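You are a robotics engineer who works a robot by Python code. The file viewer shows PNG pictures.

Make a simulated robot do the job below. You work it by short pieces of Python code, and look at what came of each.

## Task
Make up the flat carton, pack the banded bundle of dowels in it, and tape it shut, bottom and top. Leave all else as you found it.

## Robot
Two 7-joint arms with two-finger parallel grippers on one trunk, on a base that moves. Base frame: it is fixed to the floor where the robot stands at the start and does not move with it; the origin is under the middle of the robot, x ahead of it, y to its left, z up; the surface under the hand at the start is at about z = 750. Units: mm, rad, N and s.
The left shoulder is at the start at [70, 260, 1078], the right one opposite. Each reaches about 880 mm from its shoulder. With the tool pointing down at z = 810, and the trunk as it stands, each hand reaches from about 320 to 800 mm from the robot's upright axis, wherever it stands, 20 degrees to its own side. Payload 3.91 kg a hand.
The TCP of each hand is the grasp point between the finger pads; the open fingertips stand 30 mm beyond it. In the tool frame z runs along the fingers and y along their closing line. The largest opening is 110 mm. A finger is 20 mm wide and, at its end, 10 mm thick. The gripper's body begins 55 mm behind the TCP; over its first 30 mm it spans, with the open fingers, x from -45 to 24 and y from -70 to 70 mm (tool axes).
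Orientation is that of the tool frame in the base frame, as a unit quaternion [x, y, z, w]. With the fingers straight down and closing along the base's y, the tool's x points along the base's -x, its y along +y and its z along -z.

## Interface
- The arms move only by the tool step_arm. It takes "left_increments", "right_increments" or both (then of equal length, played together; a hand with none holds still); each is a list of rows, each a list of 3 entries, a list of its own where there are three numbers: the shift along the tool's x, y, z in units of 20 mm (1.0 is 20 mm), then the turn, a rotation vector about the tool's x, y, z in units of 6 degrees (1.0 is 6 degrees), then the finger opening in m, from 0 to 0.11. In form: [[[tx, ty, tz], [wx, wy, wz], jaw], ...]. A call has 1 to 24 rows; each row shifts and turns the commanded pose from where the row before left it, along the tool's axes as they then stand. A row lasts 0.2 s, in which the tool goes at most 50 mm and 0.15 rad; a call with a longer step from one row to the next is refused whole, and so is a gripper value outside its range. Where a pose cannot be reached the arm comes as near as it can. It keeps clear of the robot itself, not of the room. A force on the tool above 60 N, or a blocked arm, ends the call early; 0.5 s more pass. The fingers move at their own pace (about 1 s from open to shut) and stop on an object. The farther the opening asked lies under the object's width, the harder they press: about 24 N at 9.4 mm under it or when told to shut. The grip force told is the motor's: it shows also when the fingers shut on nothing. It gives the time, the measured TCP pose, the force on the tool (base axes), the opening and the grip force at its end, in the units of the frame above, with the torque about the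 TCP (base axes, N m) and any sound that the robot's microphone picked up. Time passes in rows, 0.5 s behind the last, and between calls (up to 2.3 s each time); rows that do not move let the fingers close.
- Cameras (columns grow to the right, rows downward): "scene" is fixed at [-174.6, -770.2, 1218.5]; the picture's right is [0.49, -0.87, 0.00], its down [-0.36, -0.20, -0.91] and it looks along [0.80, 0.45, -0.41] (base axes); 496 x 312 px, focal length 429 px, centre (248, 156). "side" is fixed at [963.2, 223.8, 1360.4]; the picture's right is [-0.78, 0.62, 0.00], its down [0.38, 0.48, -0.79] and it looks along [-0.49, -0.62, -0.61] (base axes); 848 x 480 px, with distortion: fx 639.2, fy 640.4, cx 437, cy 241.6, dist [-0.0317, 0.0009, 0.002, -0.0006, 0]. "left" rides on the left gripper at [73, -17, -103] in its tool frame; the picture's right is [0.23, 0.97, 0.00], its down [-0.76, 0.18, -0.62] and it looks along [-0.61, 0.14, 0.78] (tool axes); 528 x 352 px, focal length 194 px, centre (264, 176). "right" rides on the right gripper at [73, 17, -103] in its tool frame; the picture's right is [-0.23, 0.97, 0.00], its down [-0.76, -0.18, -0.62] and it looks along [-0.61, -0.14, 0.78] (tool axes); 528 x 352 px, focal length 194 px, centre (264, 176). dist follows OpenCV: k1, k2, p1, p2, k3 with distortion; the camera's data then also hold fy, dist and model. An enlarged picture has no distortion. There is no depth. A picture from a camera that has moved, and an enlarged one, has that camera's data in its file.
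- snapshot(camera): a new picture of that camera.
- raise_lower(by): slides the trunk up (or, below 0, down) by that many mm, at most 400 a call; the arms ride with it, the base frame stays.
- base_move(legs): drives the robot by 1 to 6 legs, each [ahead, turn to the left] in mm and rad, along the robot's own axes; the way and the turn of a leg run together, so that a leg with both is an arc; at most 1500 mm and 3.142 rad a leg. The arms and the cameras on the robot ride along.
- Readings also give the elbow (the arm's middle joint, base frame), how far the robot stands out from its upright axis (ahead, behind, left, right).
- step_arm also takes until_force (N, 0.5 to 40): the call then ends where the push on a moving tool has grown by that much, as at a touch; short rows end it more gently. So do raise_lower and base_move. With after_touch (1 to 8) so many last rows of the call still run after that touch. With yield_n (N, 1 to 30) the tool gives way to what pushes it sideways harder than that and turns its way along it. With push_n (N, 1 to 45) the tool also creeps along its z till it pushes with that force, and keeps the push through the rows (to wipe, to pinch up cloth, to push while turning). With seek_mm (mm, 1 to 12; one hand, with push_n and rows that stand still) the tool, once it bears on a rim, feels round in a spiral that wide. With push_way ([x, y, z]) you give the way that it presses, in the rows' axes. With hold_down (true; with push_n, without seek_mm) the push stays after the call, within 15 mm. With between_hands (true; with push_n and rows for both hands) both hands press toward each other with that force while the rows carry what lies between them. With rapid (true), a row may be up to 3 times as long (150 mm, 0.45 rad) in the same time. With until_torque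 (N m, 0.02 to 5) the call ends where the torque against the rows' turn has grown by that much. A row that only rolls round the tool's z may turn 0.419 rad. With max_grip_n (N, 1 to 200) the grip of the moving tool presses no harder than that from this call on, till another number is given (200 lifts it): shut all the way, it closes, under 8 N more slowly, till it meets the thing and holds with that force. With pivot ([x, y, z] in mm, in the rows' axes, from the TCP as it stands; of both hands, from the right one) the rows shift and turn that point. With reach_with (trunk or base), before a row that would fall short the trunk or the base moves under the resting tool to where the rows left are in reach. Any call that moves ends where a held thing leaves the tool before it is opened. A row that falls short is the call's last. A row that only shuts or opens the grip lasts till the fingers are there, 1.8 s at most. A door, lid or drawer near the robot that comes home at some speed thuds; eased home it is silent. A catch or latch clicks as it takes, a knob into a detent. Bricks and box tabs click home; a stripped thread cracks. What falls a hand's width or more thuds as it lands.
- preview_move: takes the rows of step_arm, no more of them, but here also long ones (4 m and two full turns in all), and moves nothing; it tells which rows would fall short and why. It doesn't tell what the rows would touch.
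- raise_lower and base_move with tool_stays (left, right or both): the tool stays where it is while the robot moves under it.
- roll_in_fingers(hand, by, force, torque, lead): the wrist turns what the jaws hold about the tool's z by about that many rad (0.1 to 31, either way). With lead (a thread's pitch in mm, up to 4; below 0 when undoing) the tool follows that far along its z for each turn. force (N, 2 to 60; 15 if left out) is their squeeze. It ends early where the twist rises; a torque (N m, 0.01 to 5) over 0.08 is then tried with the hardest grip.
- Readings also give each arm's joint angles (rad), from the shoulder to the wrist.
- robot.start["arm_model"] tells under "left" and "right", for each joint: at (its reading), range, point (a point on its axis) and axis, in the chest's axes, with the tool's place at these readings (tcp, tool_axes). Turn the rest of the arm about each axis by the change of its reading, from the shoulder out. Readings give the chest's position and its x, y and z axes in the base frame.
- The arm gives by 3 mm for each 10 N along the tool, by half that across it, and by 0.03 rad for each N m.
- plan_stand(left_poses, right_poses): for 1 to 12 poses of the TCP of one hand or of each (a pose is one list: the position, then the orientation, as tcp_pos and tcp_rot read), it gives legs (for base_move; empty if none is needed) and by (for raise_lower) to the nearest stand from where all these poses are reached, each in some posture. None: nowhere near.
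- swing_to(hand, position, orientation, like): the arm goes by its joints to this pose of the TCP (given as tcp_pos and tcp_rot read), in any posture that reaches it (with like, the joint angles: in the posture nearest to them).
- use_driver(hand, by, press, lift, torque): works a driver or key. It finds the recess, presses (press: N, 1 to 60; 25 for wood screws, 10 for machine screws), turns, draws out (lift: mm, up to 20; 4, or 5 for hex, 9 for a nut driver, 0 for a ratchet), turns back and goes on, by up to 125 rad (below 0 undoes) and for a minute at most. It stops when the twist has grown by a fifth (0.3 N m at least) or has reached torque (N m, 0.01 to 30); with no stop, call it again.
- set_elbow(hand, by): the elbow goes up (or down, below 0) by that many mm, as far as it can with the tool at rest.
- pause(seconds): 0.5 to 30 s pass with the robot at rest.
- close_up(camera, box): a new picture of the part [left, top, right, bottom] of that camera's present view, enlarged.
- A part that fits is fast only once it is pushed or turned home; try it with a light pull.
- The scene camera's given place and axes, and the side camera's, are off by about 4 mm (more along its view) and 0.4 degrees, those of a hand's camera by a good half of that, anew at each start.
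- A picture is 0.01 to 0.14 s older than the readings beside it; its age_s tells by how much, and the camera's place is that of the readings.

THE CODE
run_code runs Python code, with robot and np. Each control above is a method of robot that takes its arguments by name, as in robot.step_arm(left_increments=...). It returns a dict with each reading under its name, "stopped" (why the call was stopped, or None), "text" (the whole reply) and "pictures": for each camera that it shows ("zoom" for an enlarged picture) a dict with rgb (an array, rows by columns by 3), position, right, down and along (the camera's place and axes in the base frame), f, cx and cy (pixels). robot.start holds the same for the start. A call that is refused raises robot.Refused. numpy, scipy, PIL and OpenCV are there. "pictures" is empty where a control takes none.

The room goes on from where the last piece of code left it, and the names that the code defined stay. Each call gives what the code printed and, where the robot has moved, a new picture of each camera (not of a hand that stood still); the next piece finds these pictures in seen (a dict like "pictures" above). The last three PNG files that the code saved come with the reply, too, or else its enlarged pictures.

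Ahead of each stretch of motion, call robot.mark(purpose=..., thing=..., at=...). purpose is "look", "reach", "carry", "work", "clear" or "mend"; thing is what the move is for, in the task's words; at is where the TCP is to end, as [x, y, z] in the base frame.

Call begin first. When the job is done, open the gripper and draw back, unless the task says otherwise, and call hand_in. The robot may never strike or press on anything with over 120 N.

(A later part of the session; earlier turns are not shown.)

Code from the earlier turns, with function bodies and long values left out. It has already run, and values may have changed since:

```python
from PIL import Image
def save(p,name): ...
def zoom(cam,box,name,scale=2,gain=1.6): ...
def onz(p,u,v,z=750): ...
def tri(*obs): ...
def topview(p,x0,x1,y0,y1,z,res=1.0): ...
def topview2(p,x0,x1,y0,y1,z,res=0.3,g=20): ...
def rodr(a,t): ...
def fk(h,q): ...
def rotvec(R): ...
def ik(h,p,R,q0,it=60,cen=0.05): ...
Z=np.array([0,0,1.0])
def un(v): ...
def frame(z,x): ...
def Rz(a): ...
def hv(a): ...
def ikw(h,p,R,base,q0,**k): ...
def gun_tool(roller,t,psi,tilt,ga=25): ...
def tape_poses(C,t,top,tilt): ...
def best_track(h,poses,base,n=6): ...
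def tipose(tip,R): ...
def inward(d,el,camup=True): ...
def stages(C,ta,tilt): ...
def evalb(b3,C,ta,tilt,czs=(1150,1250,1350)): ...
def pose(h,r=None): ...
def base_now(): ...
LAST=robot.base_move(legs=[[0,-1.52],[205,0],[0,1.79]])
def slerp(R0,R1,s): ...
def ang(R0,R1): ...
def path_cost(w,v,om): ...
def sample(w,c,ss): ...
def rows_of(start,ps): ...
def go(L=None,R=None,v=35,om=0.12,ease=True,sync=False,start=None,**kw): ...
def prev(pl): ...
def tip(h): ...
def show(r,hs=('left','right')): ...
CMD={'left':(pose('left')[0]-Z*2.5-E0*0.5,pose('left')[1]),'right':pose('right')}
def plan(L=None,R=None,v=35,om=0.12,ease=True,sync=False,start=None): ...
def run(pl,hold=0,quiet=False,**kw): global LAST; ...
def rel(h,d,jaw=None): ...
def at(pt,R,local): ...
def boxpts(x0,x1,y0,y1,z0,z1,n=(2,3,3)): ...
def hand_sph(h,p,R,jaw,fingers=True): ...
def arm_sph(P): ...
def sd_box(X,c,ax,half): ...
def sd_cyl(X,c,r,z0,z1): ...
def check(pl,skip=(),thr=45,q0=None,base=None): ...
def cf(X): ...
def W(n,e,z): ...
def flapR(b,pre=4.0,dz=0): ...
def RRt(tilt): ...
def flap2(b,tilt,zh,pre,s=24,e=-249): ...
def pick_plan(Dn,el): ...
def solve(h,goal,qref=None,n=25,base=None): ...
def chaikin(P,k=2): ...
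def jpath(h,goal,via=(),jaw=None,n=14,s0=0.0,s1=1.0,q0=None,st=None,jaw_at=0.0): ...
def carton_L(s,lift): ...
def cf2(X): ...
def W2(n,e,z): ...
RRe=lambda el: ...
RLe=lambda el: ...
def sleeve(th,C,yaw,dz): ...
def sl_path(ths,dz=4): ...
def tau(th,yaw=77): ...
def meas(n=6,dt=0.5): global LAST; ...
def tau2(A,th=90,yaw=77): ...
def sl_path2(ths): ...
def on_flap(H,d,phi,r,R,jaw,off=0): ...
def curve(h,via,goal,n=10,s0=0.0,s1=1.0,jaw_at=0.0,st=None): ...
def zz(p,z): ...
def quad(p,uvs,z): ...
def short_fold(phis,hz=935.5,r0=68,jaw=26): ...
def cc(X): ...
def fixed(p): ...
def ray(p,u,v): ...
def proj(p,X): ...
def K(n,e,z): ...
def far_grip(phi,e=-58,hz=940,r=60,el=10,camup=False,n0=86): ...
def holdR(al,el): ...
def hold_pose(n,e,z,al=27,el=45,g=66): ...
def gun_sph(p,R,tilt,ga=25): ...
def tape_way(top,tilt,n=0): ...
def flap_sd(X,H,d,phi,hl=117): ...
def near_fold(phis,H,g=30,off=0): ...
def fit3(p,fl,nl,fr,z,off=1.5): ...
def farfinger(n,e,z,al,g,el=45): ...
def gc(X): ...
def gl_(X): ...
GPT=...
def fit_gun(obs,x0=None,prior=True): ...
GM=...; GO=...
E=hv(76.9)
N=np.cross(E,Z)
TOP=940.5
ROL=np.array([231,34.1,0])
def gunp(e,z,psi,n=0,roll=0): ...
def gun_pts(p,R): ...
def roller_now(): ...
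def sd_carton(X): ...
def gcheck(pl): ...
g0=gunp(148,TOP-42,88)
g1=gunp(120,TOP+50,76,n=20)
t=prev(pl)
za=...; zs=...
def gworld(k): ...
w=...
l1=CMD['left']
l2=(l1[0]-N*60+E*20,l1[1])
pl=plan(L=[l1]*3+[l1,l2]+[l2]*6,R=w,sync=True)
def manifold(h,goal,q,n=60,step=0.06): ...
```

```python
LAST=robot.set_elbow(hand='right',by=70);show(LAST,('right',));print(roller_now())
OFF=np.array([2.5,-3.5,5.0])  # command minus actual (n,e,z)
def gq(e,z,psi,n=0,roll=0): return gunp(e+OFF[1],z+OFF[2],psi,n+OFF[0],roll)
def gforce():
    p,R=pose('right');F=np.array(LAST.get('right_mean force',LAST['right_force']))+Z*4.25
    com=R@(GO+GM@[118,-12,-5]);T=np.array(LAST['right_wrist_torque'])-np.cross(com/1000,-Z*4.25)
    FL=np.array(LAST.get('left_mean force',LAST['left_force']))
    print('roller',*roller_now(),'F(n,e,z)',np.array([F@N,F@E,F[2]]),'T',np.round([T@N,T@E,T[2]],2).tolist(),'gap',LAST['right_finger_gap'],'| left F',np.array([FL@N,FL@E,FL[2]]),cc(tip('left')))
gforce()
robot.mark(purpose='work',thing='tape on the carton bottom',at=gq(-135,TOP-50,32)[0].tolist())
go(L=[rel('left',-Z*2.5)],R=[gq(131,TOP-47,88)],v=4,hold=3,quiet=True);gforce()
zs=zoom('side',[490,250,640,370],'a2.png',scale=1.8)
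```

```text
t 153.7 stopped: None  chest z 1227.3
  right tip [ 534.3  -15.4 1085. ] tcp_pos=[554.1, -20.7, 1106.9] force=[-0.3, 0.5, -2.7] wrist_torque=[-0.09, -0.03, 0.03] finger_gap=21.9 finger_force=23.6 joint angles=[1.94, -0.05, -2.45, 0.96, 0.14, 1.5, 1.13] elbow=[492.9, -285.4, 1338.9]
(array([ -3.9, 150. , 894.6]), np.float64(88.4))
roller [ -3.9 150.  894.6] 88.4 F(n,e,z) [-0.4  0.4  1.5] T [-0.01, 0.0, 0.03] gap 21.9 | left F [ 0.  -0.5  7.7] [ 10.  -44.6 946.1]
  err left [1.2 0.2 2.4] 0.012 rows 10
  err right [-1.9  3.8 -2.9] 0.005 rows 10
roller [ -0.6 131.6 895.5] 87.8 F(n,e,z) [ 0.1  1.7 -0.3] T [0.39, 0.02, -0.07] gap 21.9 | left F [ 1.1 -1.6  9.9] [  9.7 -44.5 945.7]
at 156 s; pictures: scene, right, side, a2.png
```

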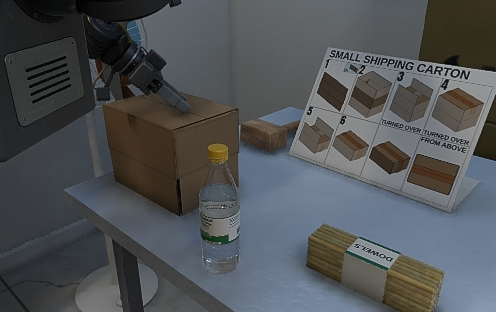

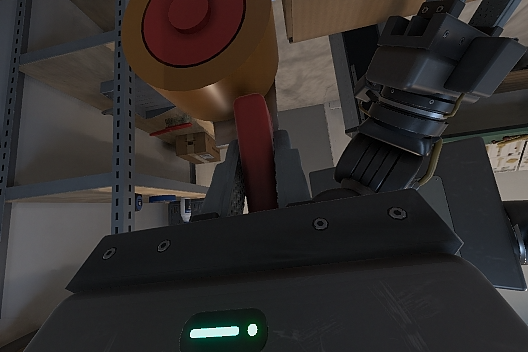

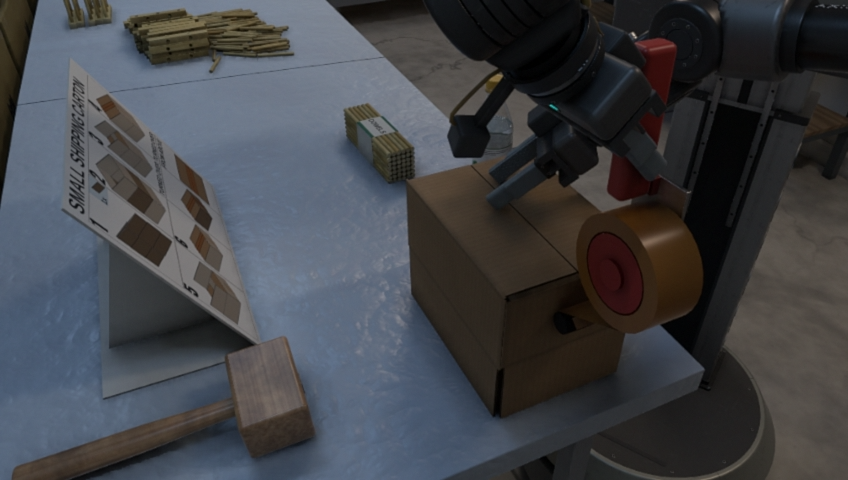

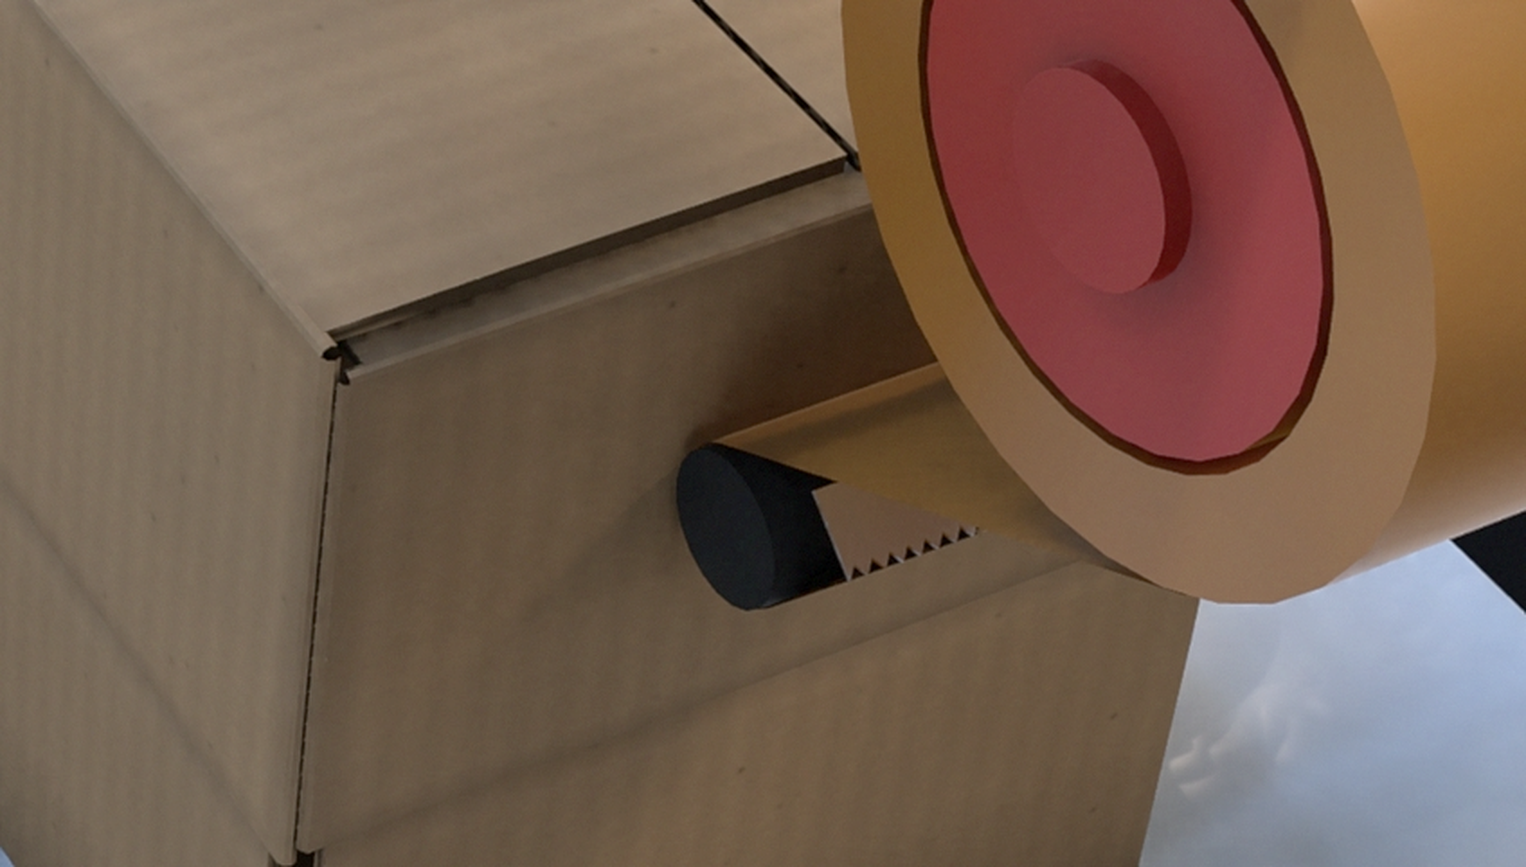

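```python
go(R=[gq(126.5,TOP-47,88)],v=2.5,ease=False,hold=2,quiet=True);gforce()
zs=zoom('side',[490,250,640,370],'a1.png',scale=1.5)
go(R=[gq(126.5,TOP-25,88)],v=5,hold=2,quiet=True);gforce();print(LAST['text'][-300:])
zs=zoom('side',[490,250,640,370],'a2.png',scale=1.5)
```

```text
err right [-0.4  5.5 -2.9] 0.021 rows 4
roller [  1.  132.8 895.1] 86.8 F(n,e,z) [0.4 4.7 0.3] T [0.82, 0.04, -0.05] gap 21.9 | left F [ 0.8 -1.1  9.7] [  9.8 -44.5 945.8]
  err right [-0.9  5.3 -3.3] 0.019 rows 8
roller [  0.1 131.9 916.8] 86.9 F(n,e,z) [0.  3.4 0.2] T [0.71, 0.04, -0.08] gap 21.9 | left F [ 0.7 -1.5  9.8] [  9.7 -44.6 945.7]
the tool's z of: [3.142, -4.538]
trunk travel left (down, up): [-736.0, 204.0]
robot x, y, heading: [18.9, -205.1, 0.311]
stands out: [729.0, 284.0, 323.0, 330.0]
chest position: [18.2, -206.9, 1227.3]
chest axes: [[0.9528, 0.3035, -0.0001], [-0.3035, 0.9528, -0.0005], [0.0, 0.0005, 1.0]]
heard: rip
at 158 s; pictures: scene, right, side, a1.png, a2.png
```

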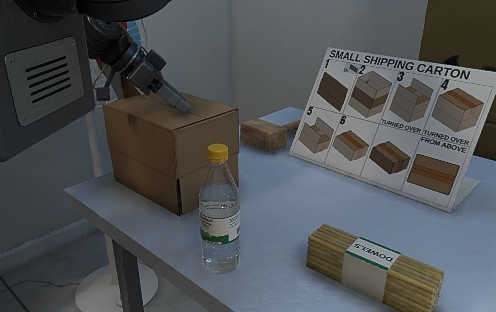

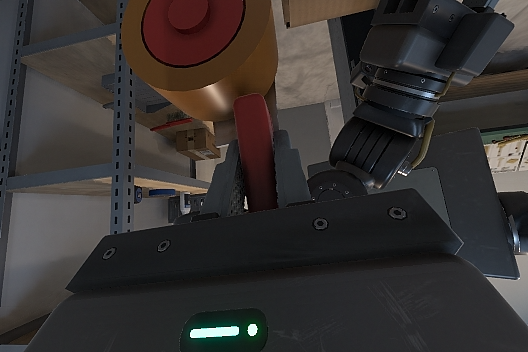

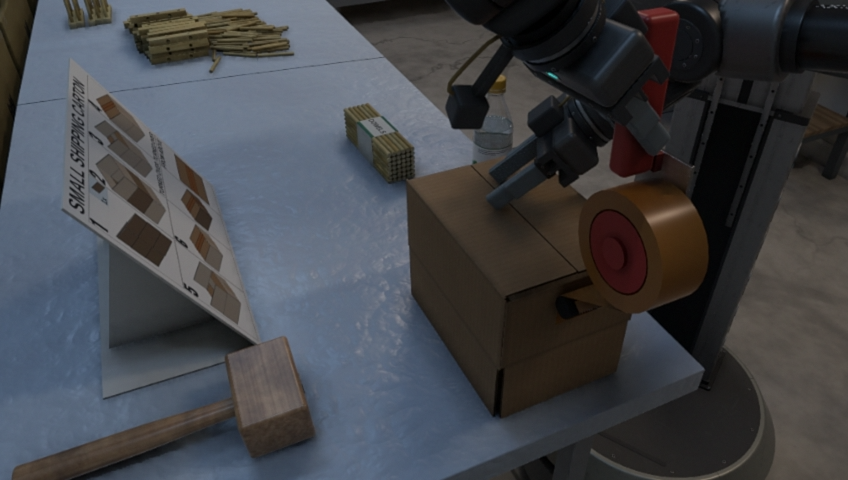

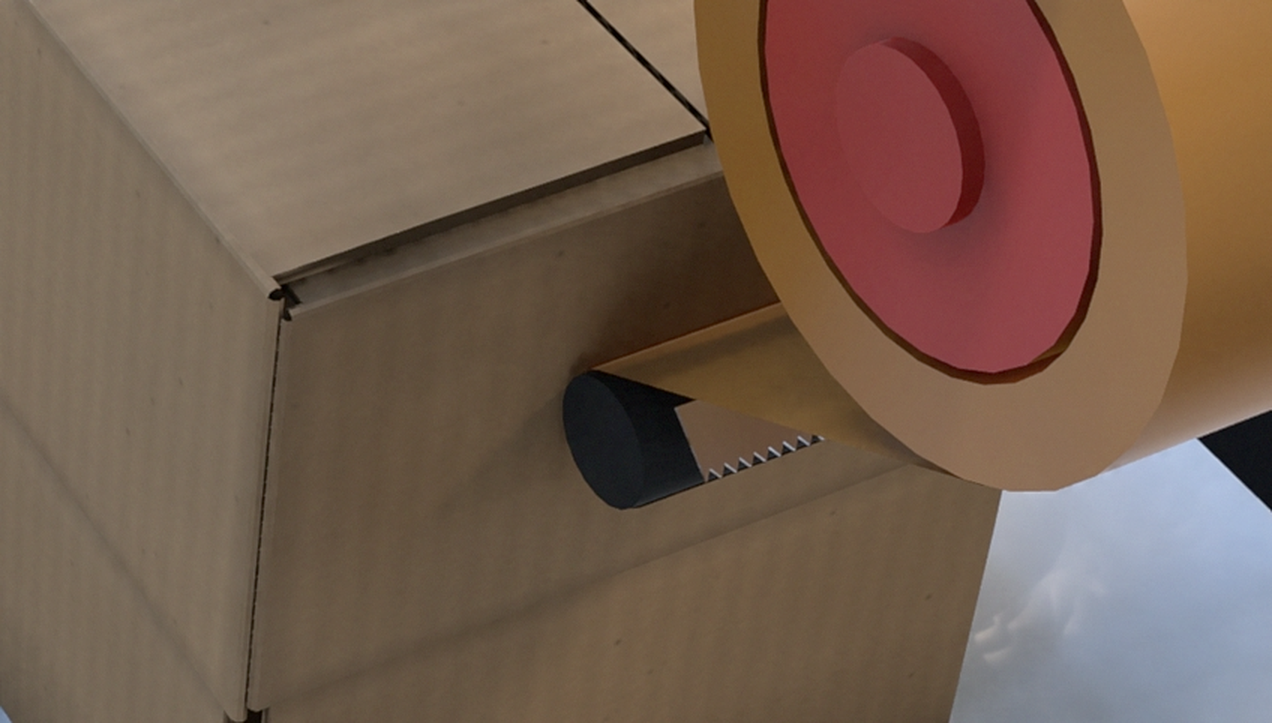

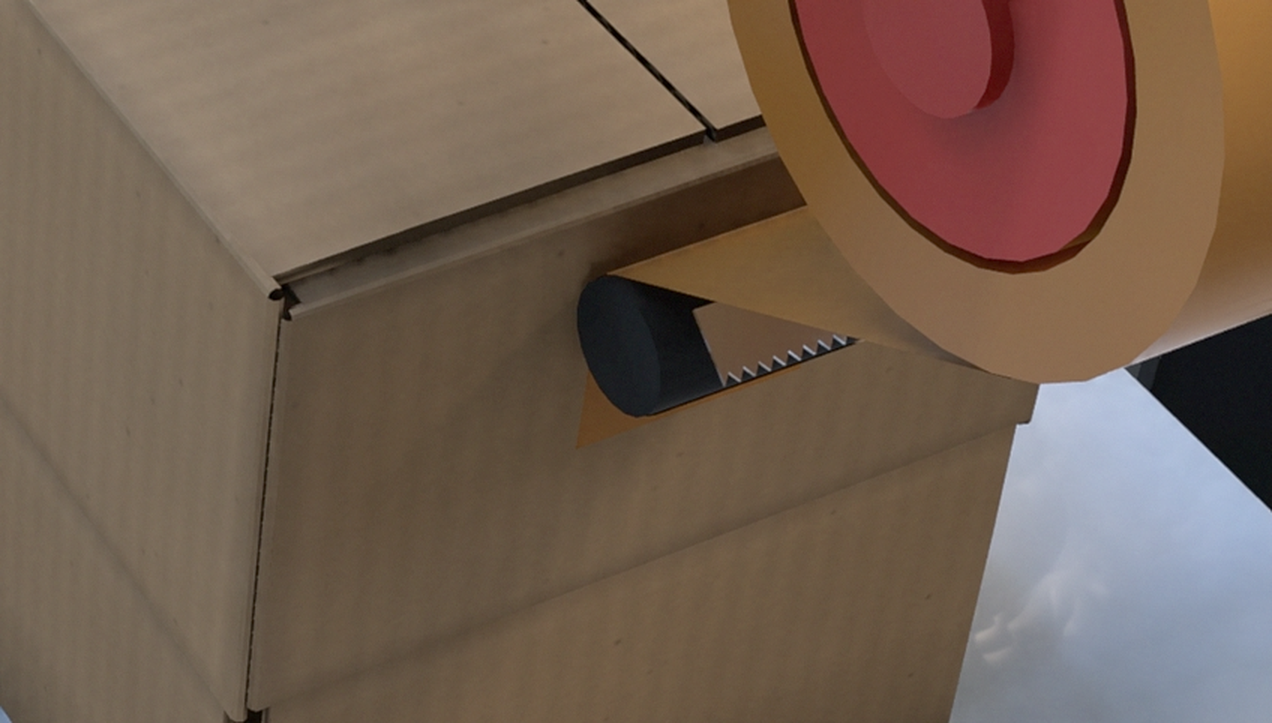

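```python
def onplane(p,u,v,X0,n):
    o,d=ray(p,u,v);return o+d*((X0-o)@n)/(d@n)
print('tape start',cc(onplane(zs,577,446,K(0,122,0),E)))
pl=plan(R=[gq(e,z,88) for e,z in [(126.5,936),(124,944.3),(118.5,949.3),(111,951.5),(80,951.5)]],v=5);t=prev(pl);print(t);gcheck(pl)
if t.startswith('every'):
    run(pl,hold=2,quiet=True);gforce();print(LAST.get('heard'))
    zs=zoom('side',[470,190,660,360],'a2.png',scale=1.8)
```

```text
tape start [ 24.2 122.  877.9]
every row is in reach
gun clear {'carton': (-12, 0), 'lefthand': (31, 16)}
  err right [-0.9  4.2 -2.4] 0.01 rows 19
roller [  0.4  78.6 954.3] 88.5 F(n,e,z) [-0.1 -0.1  0.2] T [-0.02, 0.01, -0.01] gap 21.9 | left F [ 0.2 -0.4 10.1] [  9.6 -44.6 945.7]
rip
at 162 s; pictures: scene, right, side, a2.png
```

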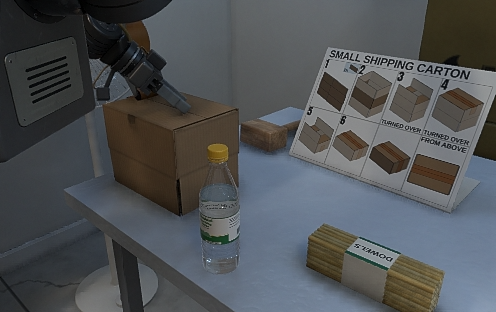

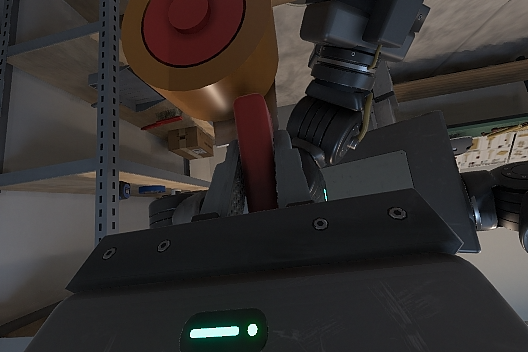

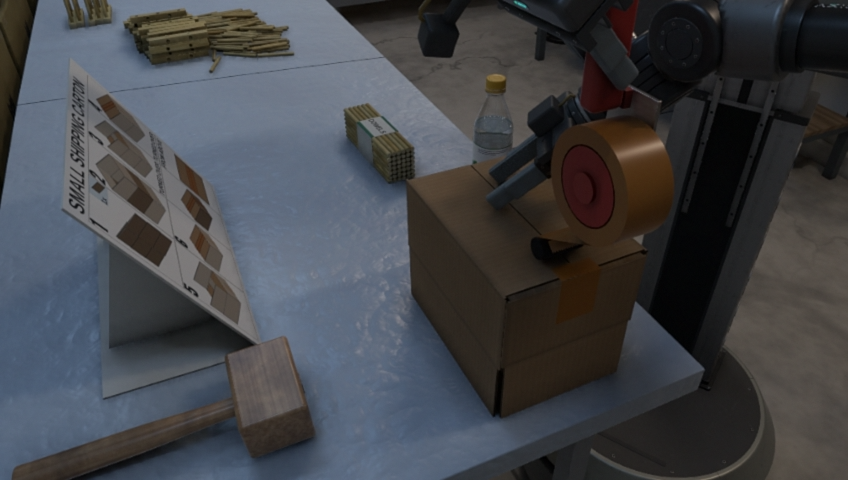

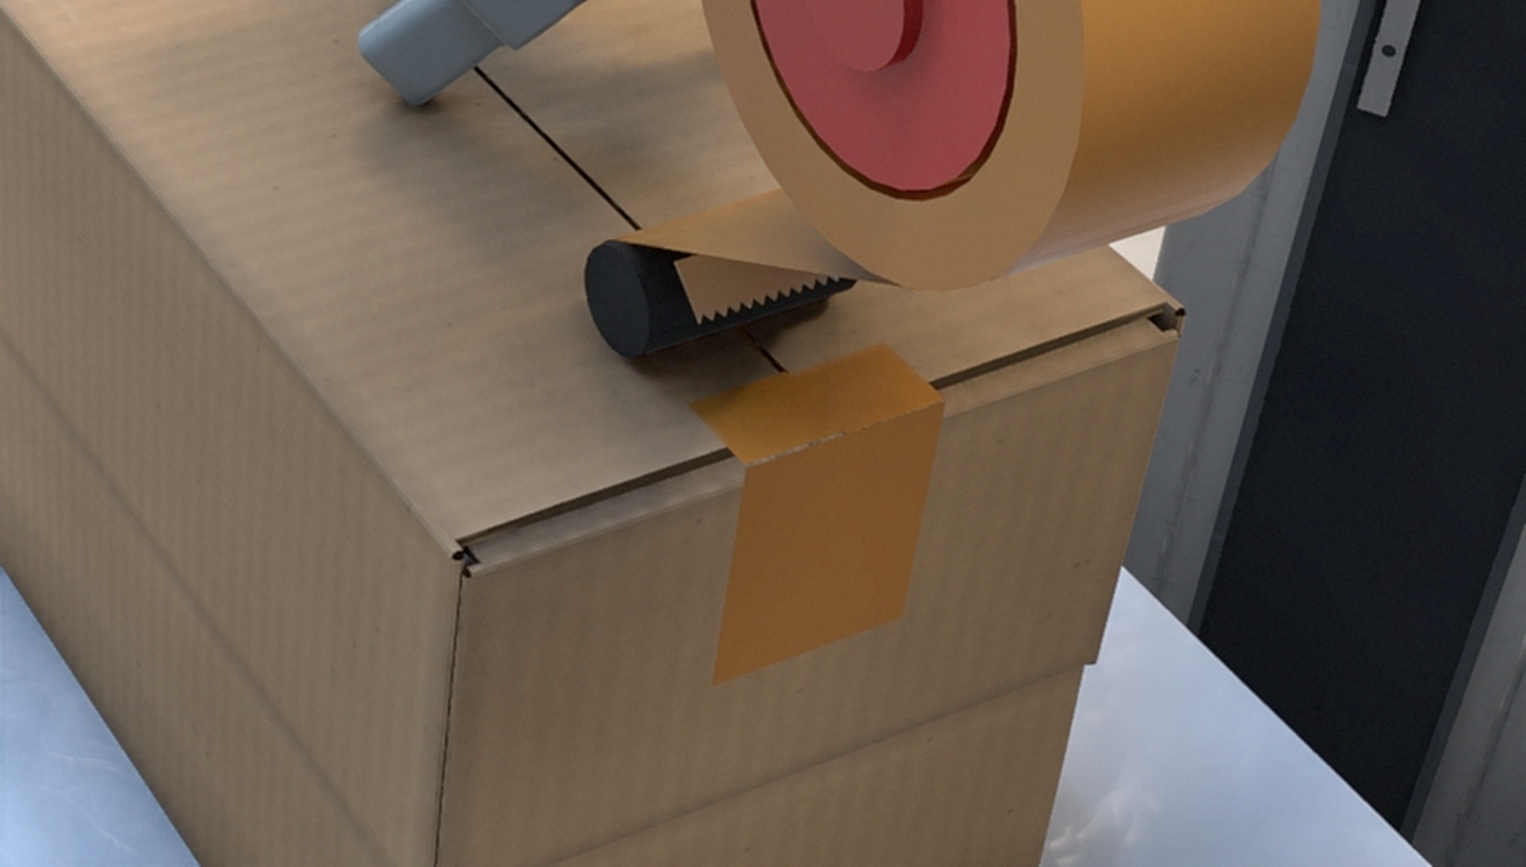

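```python
go(R=[gq(88,948,88)],v=3,ease=False,hold=2,quiet=True);gforce();print(LAST.get('heard'))
zs=zoom('side',[470,190,660,360],'a2.png',scale=1.8)
```

```text
err right [-2.   3.4 -1.7] 0.022 rows 5
roller [ -0.6  82.9 951.9] 89.2 F(n,e,z) [ 0.3 -0.8  7.8] T [-0.44, 0.17, 0.0] gap 21.9 | left F [1.3 0.1 9.6] [  9.1 -45.2 945.6]
rip
at 163 s; pictures: scene, right, side, a2.png
```

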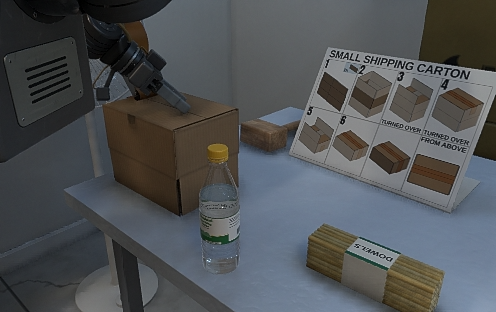

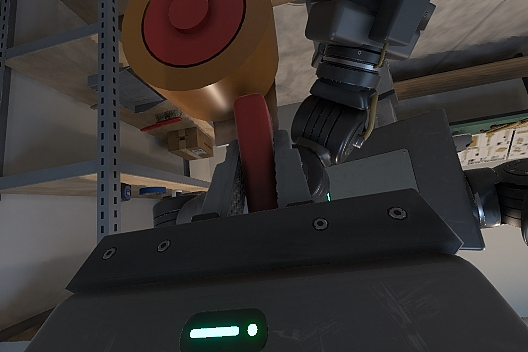

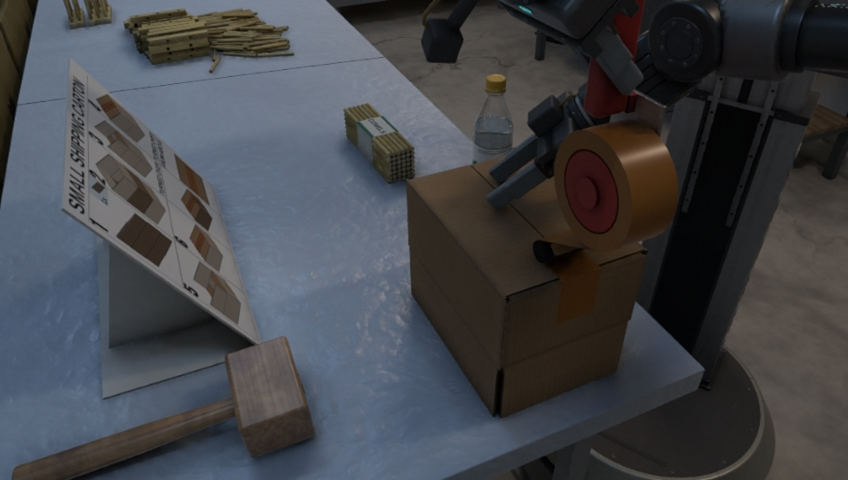

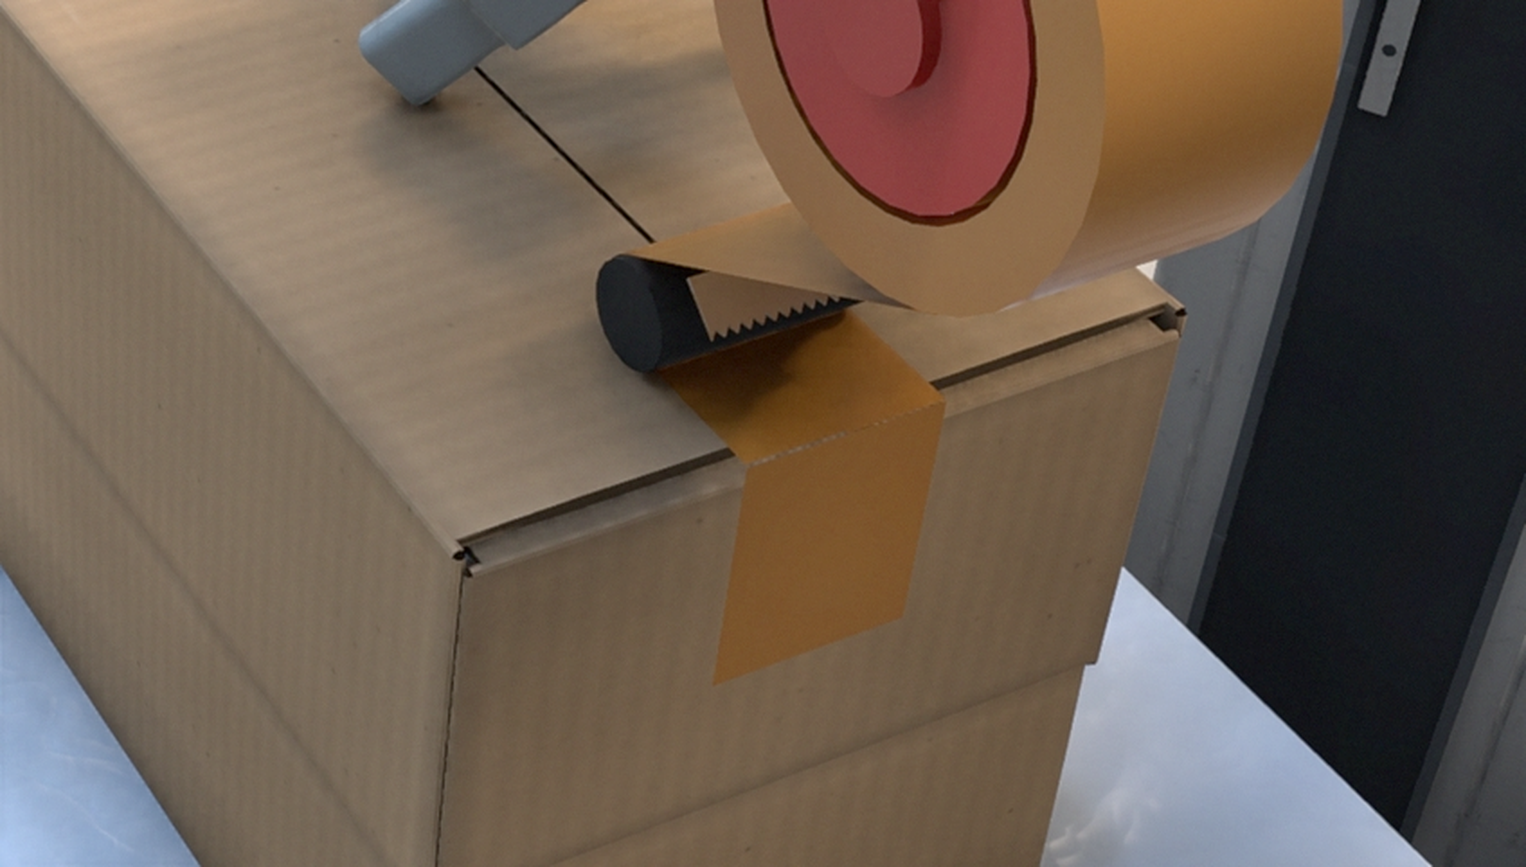

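```python
print(cc(CMD['left'][0]+CMD['left'][1]@[10,0,30]))
pl=plan(L=[hold_pose(4,-40,946,34,45,48),hold_pose(-64,-15,947,32,45,26),hold_pose(-65,-15,937.5,32,45,26)],v=12);t=prev(pl);print(t);check(pl)
if t.startswith('every'):
    run(pl,hold=2,quiet=True);gforce()
    pl=plan(R=[gq(40,948.3,86),gq(-20,948.3,78)],v=10,om=0.06);t=prev(pl);print(t);check(pl);gcheck(pl)
    if t.startswith('every'):
        run(pl,hold=2);gforce();print(LAST.get('heard'))
zs=zoom('side',[390,110,670,340],'a2.png',scale=1.8)
```

```text
[  2.3 -41.2 936. ]
every row is in reach
clear {'arms': (56, 0)} of 9 ikerr {'left': 0, 'right': 0} {'left': [1.45, 0.12, -1.67, 2.13, -0.92, -0.74, 2.21]}
  err left [0.1 0.1 0. ] 0.008 rows 11
roller [ -1.4  83.8 951.8] 89.0 F(n,e,z) [ 0.2 -0.7  8.2] T [-0.41, 0.14, 0.0] gap 21.9 | left F [ 0.4 -0.5  9.4] [-58.7 -18.6 944.7]
every row is in reach
clear {'arms': (112, 0)} of 16 ikerr {'left': 0, 'right': 0} {'right': [2.25, 0.54, -2.28, 1.7, -0.64, 1.23, 0.39]}
gun clear {'carton': (0, 11), 'lefthand': (15, 9)}
t 169.5 stopped: None {'heard': 'rip, rip, rip'} chest z 1225.4
  left tip [ 448.7 -197.1  944.8] tcp_pos=[433.6, -182.0, 965.9] force=[0.4, -0.4, 9.2] mean force=[0.04, -0.97, 9.69] wrist_torque=[-0.14, -0.04, 0.02] finger_gap=26.3 finger_force=0.1 joint angles=[1.54, 0.1, -1.79, 2.15, -0.79, -0.74, 2.23] elbow=[363.5, 184.9, 1207.4]
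  right tip [ 492.7 -216.6 1145.3] tcp_pos=[511.5, -225.5, 1166.9] force=[0.1, 0.4, -1.5] mean force=[0.29, 0.01, -0.55] wrist_torque=[-0.1, 0.02, -0.01] finger_gap=21.9 finger_force=24.2 joint angles=[2.33, 0.47, -2.5, 1.72, -0.26, 1.26, 0.59] elbow=[467.8, -502.2, 1446.4]
  err right [ 0.3  3.  -0.1] 0.013 rows 18
roller [  1.8 -22.8 953.1] 78.6 F(n,e,z) [0.3 0.1 3.7] T [0.03, 0.05, -0.01] gap 21.9 | left F [ 0.3 -0.9  9.7] [-58.7 -18.7 944.8]
rip, rip, rip
at 170 s; pictures: scene, right, left, side, a2.png
```

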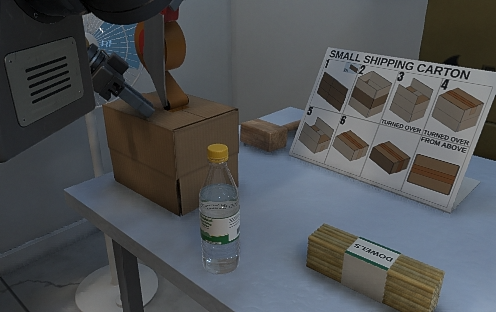

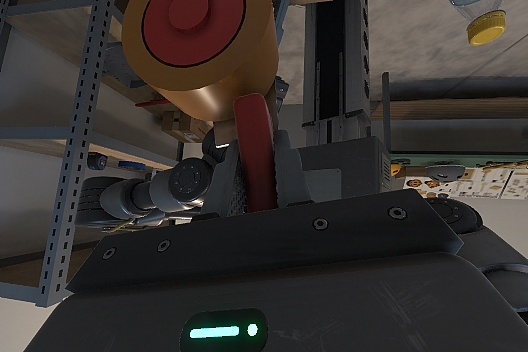

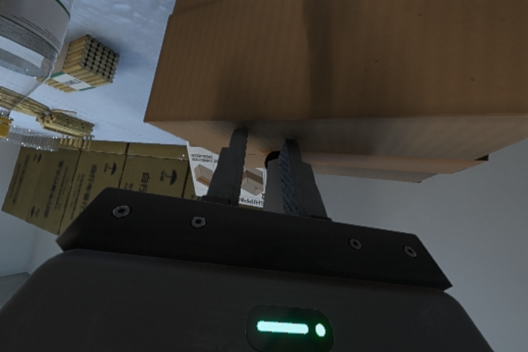

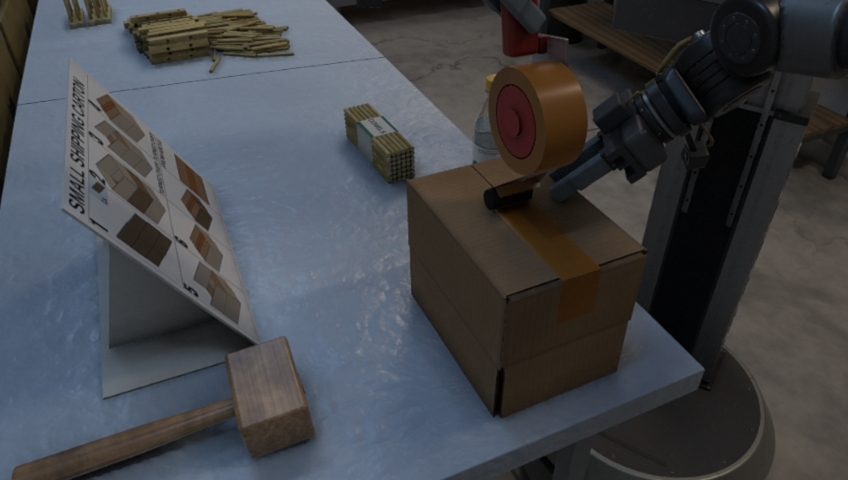

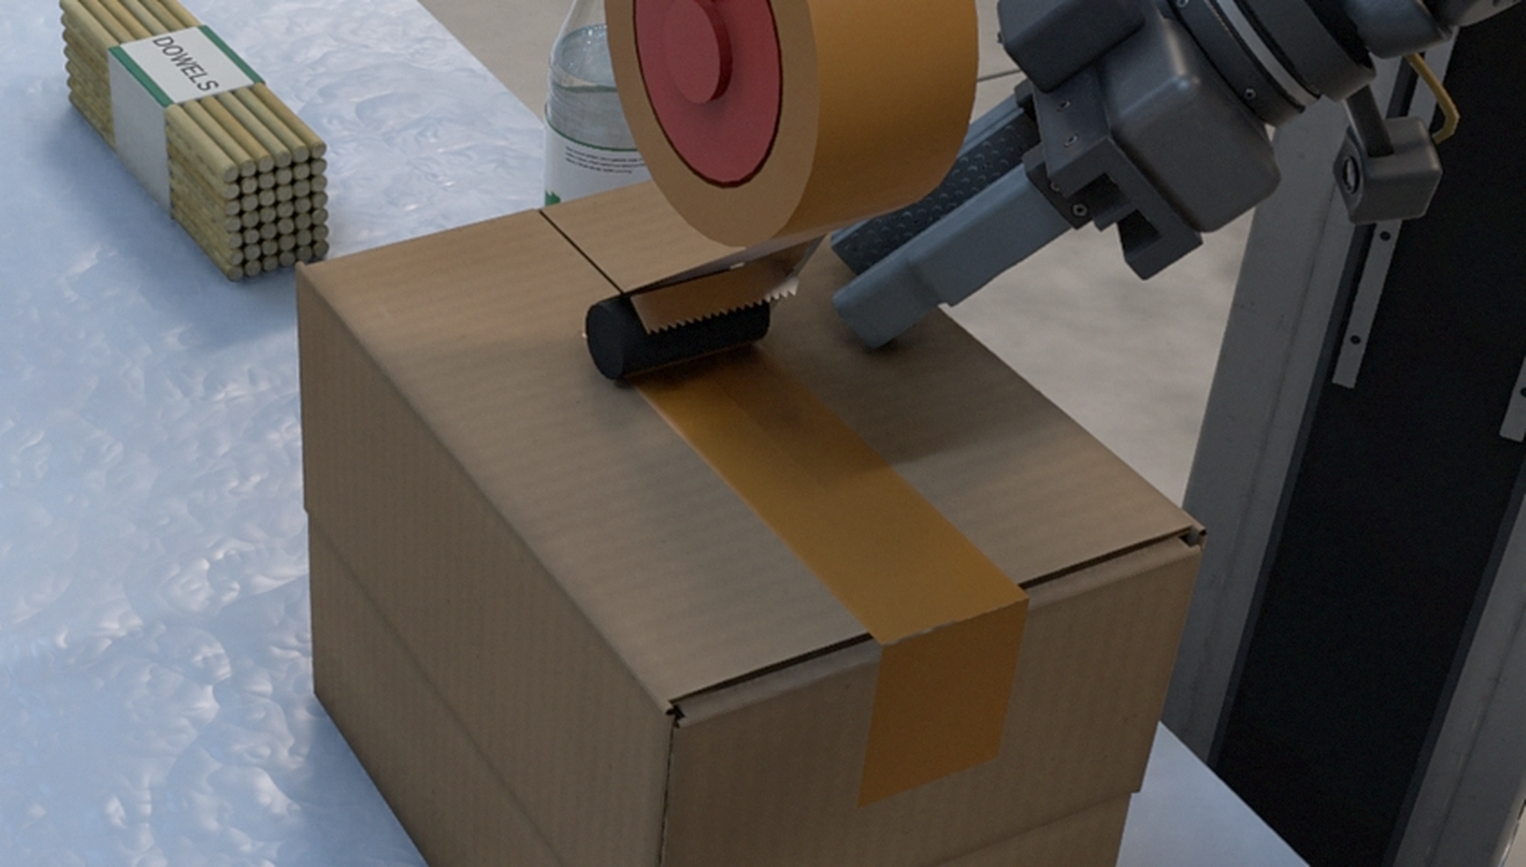

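```python
import inspect
for cam in ['side','scene','right']:
    r=robot.snapshot(camera=cam);p=r['pictures'][cam]
    a=np.asarray(p['rgb']).astype(float);a=255*np.clip(a*1.3/255,0,1)**0.85
    im=Image.fromarray(a.astype(np.uint8));s=1.6 if cam=='side' else 2.4
    im.resize((int(im.width*s),int(im.height*s)),Image.LANCZOS).save(f'v_{cam}.png')
gforce();print(CMD['right'],ROL,TOP)
```

```text
roller [  1.8 -22.8 953.1] 78.6 F(n,e,z) [0.3 0.1 3.7] T [0.03, 0.05, -0.01] gap 21.9 | left F [ 0.3 -0.9  9.7] [-58.7 -18.7 944.8]
(array([ 511.2, -228.5, 1167. ]), array([[ 0.8, -0.2, -0.6],
       [-0. , -1. ,  0.3],
       [-0.7, -0.2, -0.7]])) [231.   34.1   0. ] 940.5
at 170 s; pictures: v_side.png, v_scene.png, v_right.png
```

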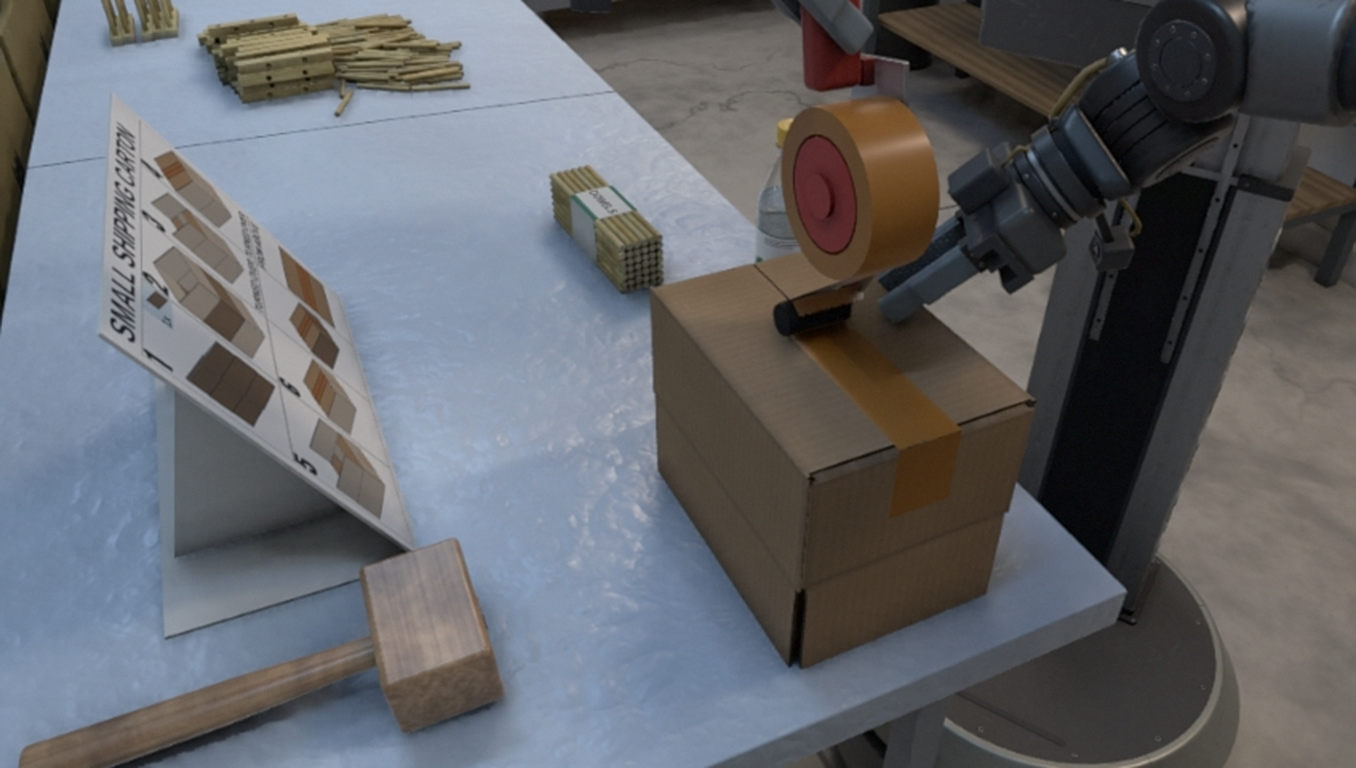

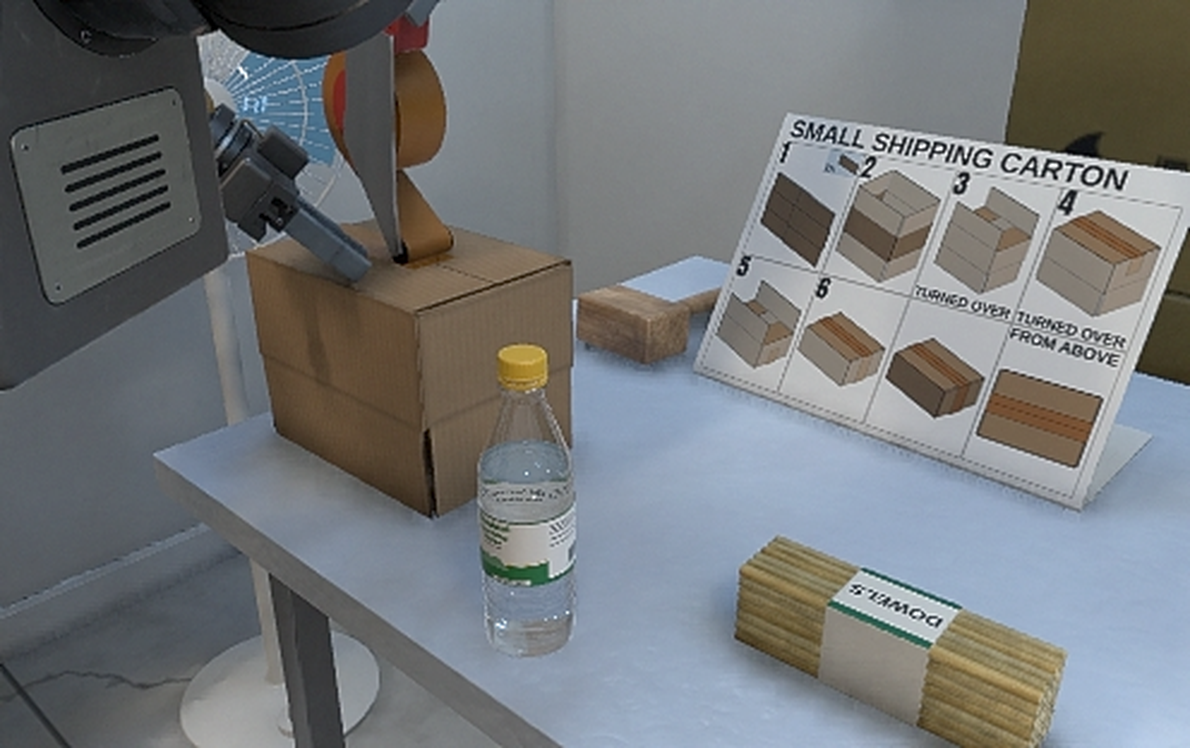

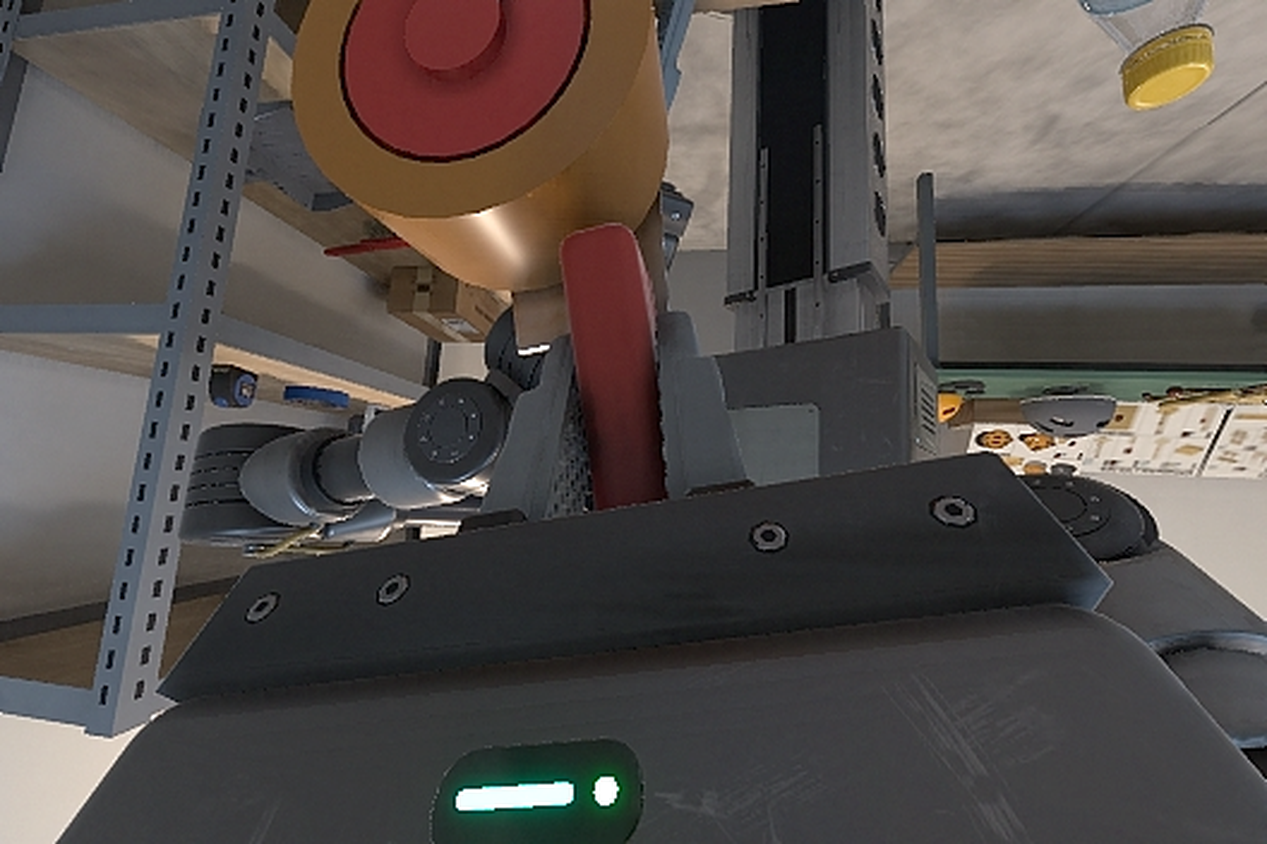

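```python
pl=plan(R=[gq(-24,946.8,78),gq(-60,946.3,70),gq(-102,945.6,54)],v=14,om=0.06)
full=plan(R=[gq(-24,946.8,78),gq(-60,946.3,70),gq(-102,945.6,54),gq(-118,944.5,44),gq(-126,941,37),gq(-130,933,33),gq(-130,885,32),gq(-133,885,58)],v=14,om=0.06)
print(check(full));gcheck(full)
print(prev(full))
```

```text
clear {'arms': (129, 0)} of 33 ikerr {'left': 0, 'right': 0} {'right': [1.86, 1.22, -1.76, 1.96, -1.28, 0.99, -0.34]}
{'left': array([ 1.4,  0.1, -1.6,  2.1, -1. , -0.7,  2.2]), 'right': array([ 1.9,  1.2, -1.8,  2. , -1.3,  1. , -0.3])}
gun clear {'carton': (-4, 7), 'lefthand': (21, 0)}
every row is in reach
at 170 s; pictures: scene, side
```

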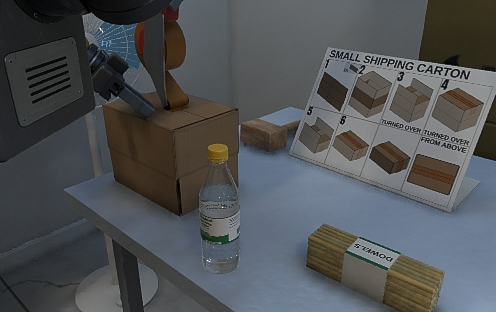

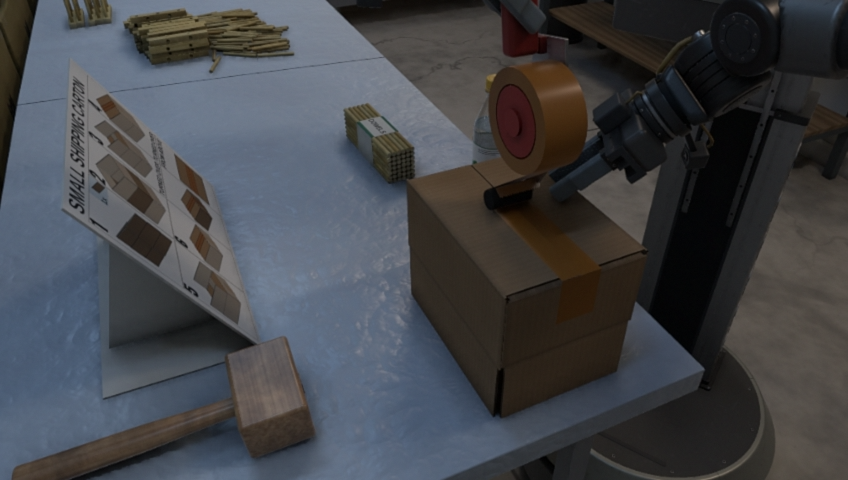

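```python
robot.mark(purpose='work',thing='tape along the bottom seam of the carton',at=gq(-102,945.6,54)[0].tolist())
run(pl);gforce()
zoom('scene',[120,50,280,170],'z1.png',1.5)
zoom('side',[390,90,590,260],'z2.png',1.2)
```

```text
t 172.8 stopped: None {'heard': 'rip, rip'} chest z 1227.0
  left tip [ 448.7 -197.2  944.8] tcp_pos=[433.6, -182.1, 965.9] force=[0.7, -0.7, 9.7] wrist_torque=[-0.1, -0.08, -0.03] finger_gap=26.3 finger_force=0.0 joint angles=[1.54, 0.1, -1.79, 2.14, -0.79, -0.74, 2.23] elbow=[363.5, 184.9, 1207.4]
  right tip [ 455.2 -372.6 1123.7] tcp_pos=[472.2, -389.9, 1141.4] force=[1.3, 0.0, -0.9] wrist_torque=[0.13, -0.04, -0.01] finger_gap=21.9 finger_force=24.0 joint angles=[2.25, 1.17, -2.14, 1.98, -0.99, 1.12, -0.17] elbow=[406.4, -713.1, 1323.3]
  err right [-0.9  2.2  0.3] 0.007 rows 14
roller [   0.  -104.5  950.5] 54.3 F(n,e,z) [1.3 0.3 3.4] T [0.43, 0.04, -0.01] gap 21.9 | left F [ 0.8 -0.5  9.7] [-58.7 -18.8 944.8]
at 173 s; pictures: scene, right, side, z1.png, z2.png
```

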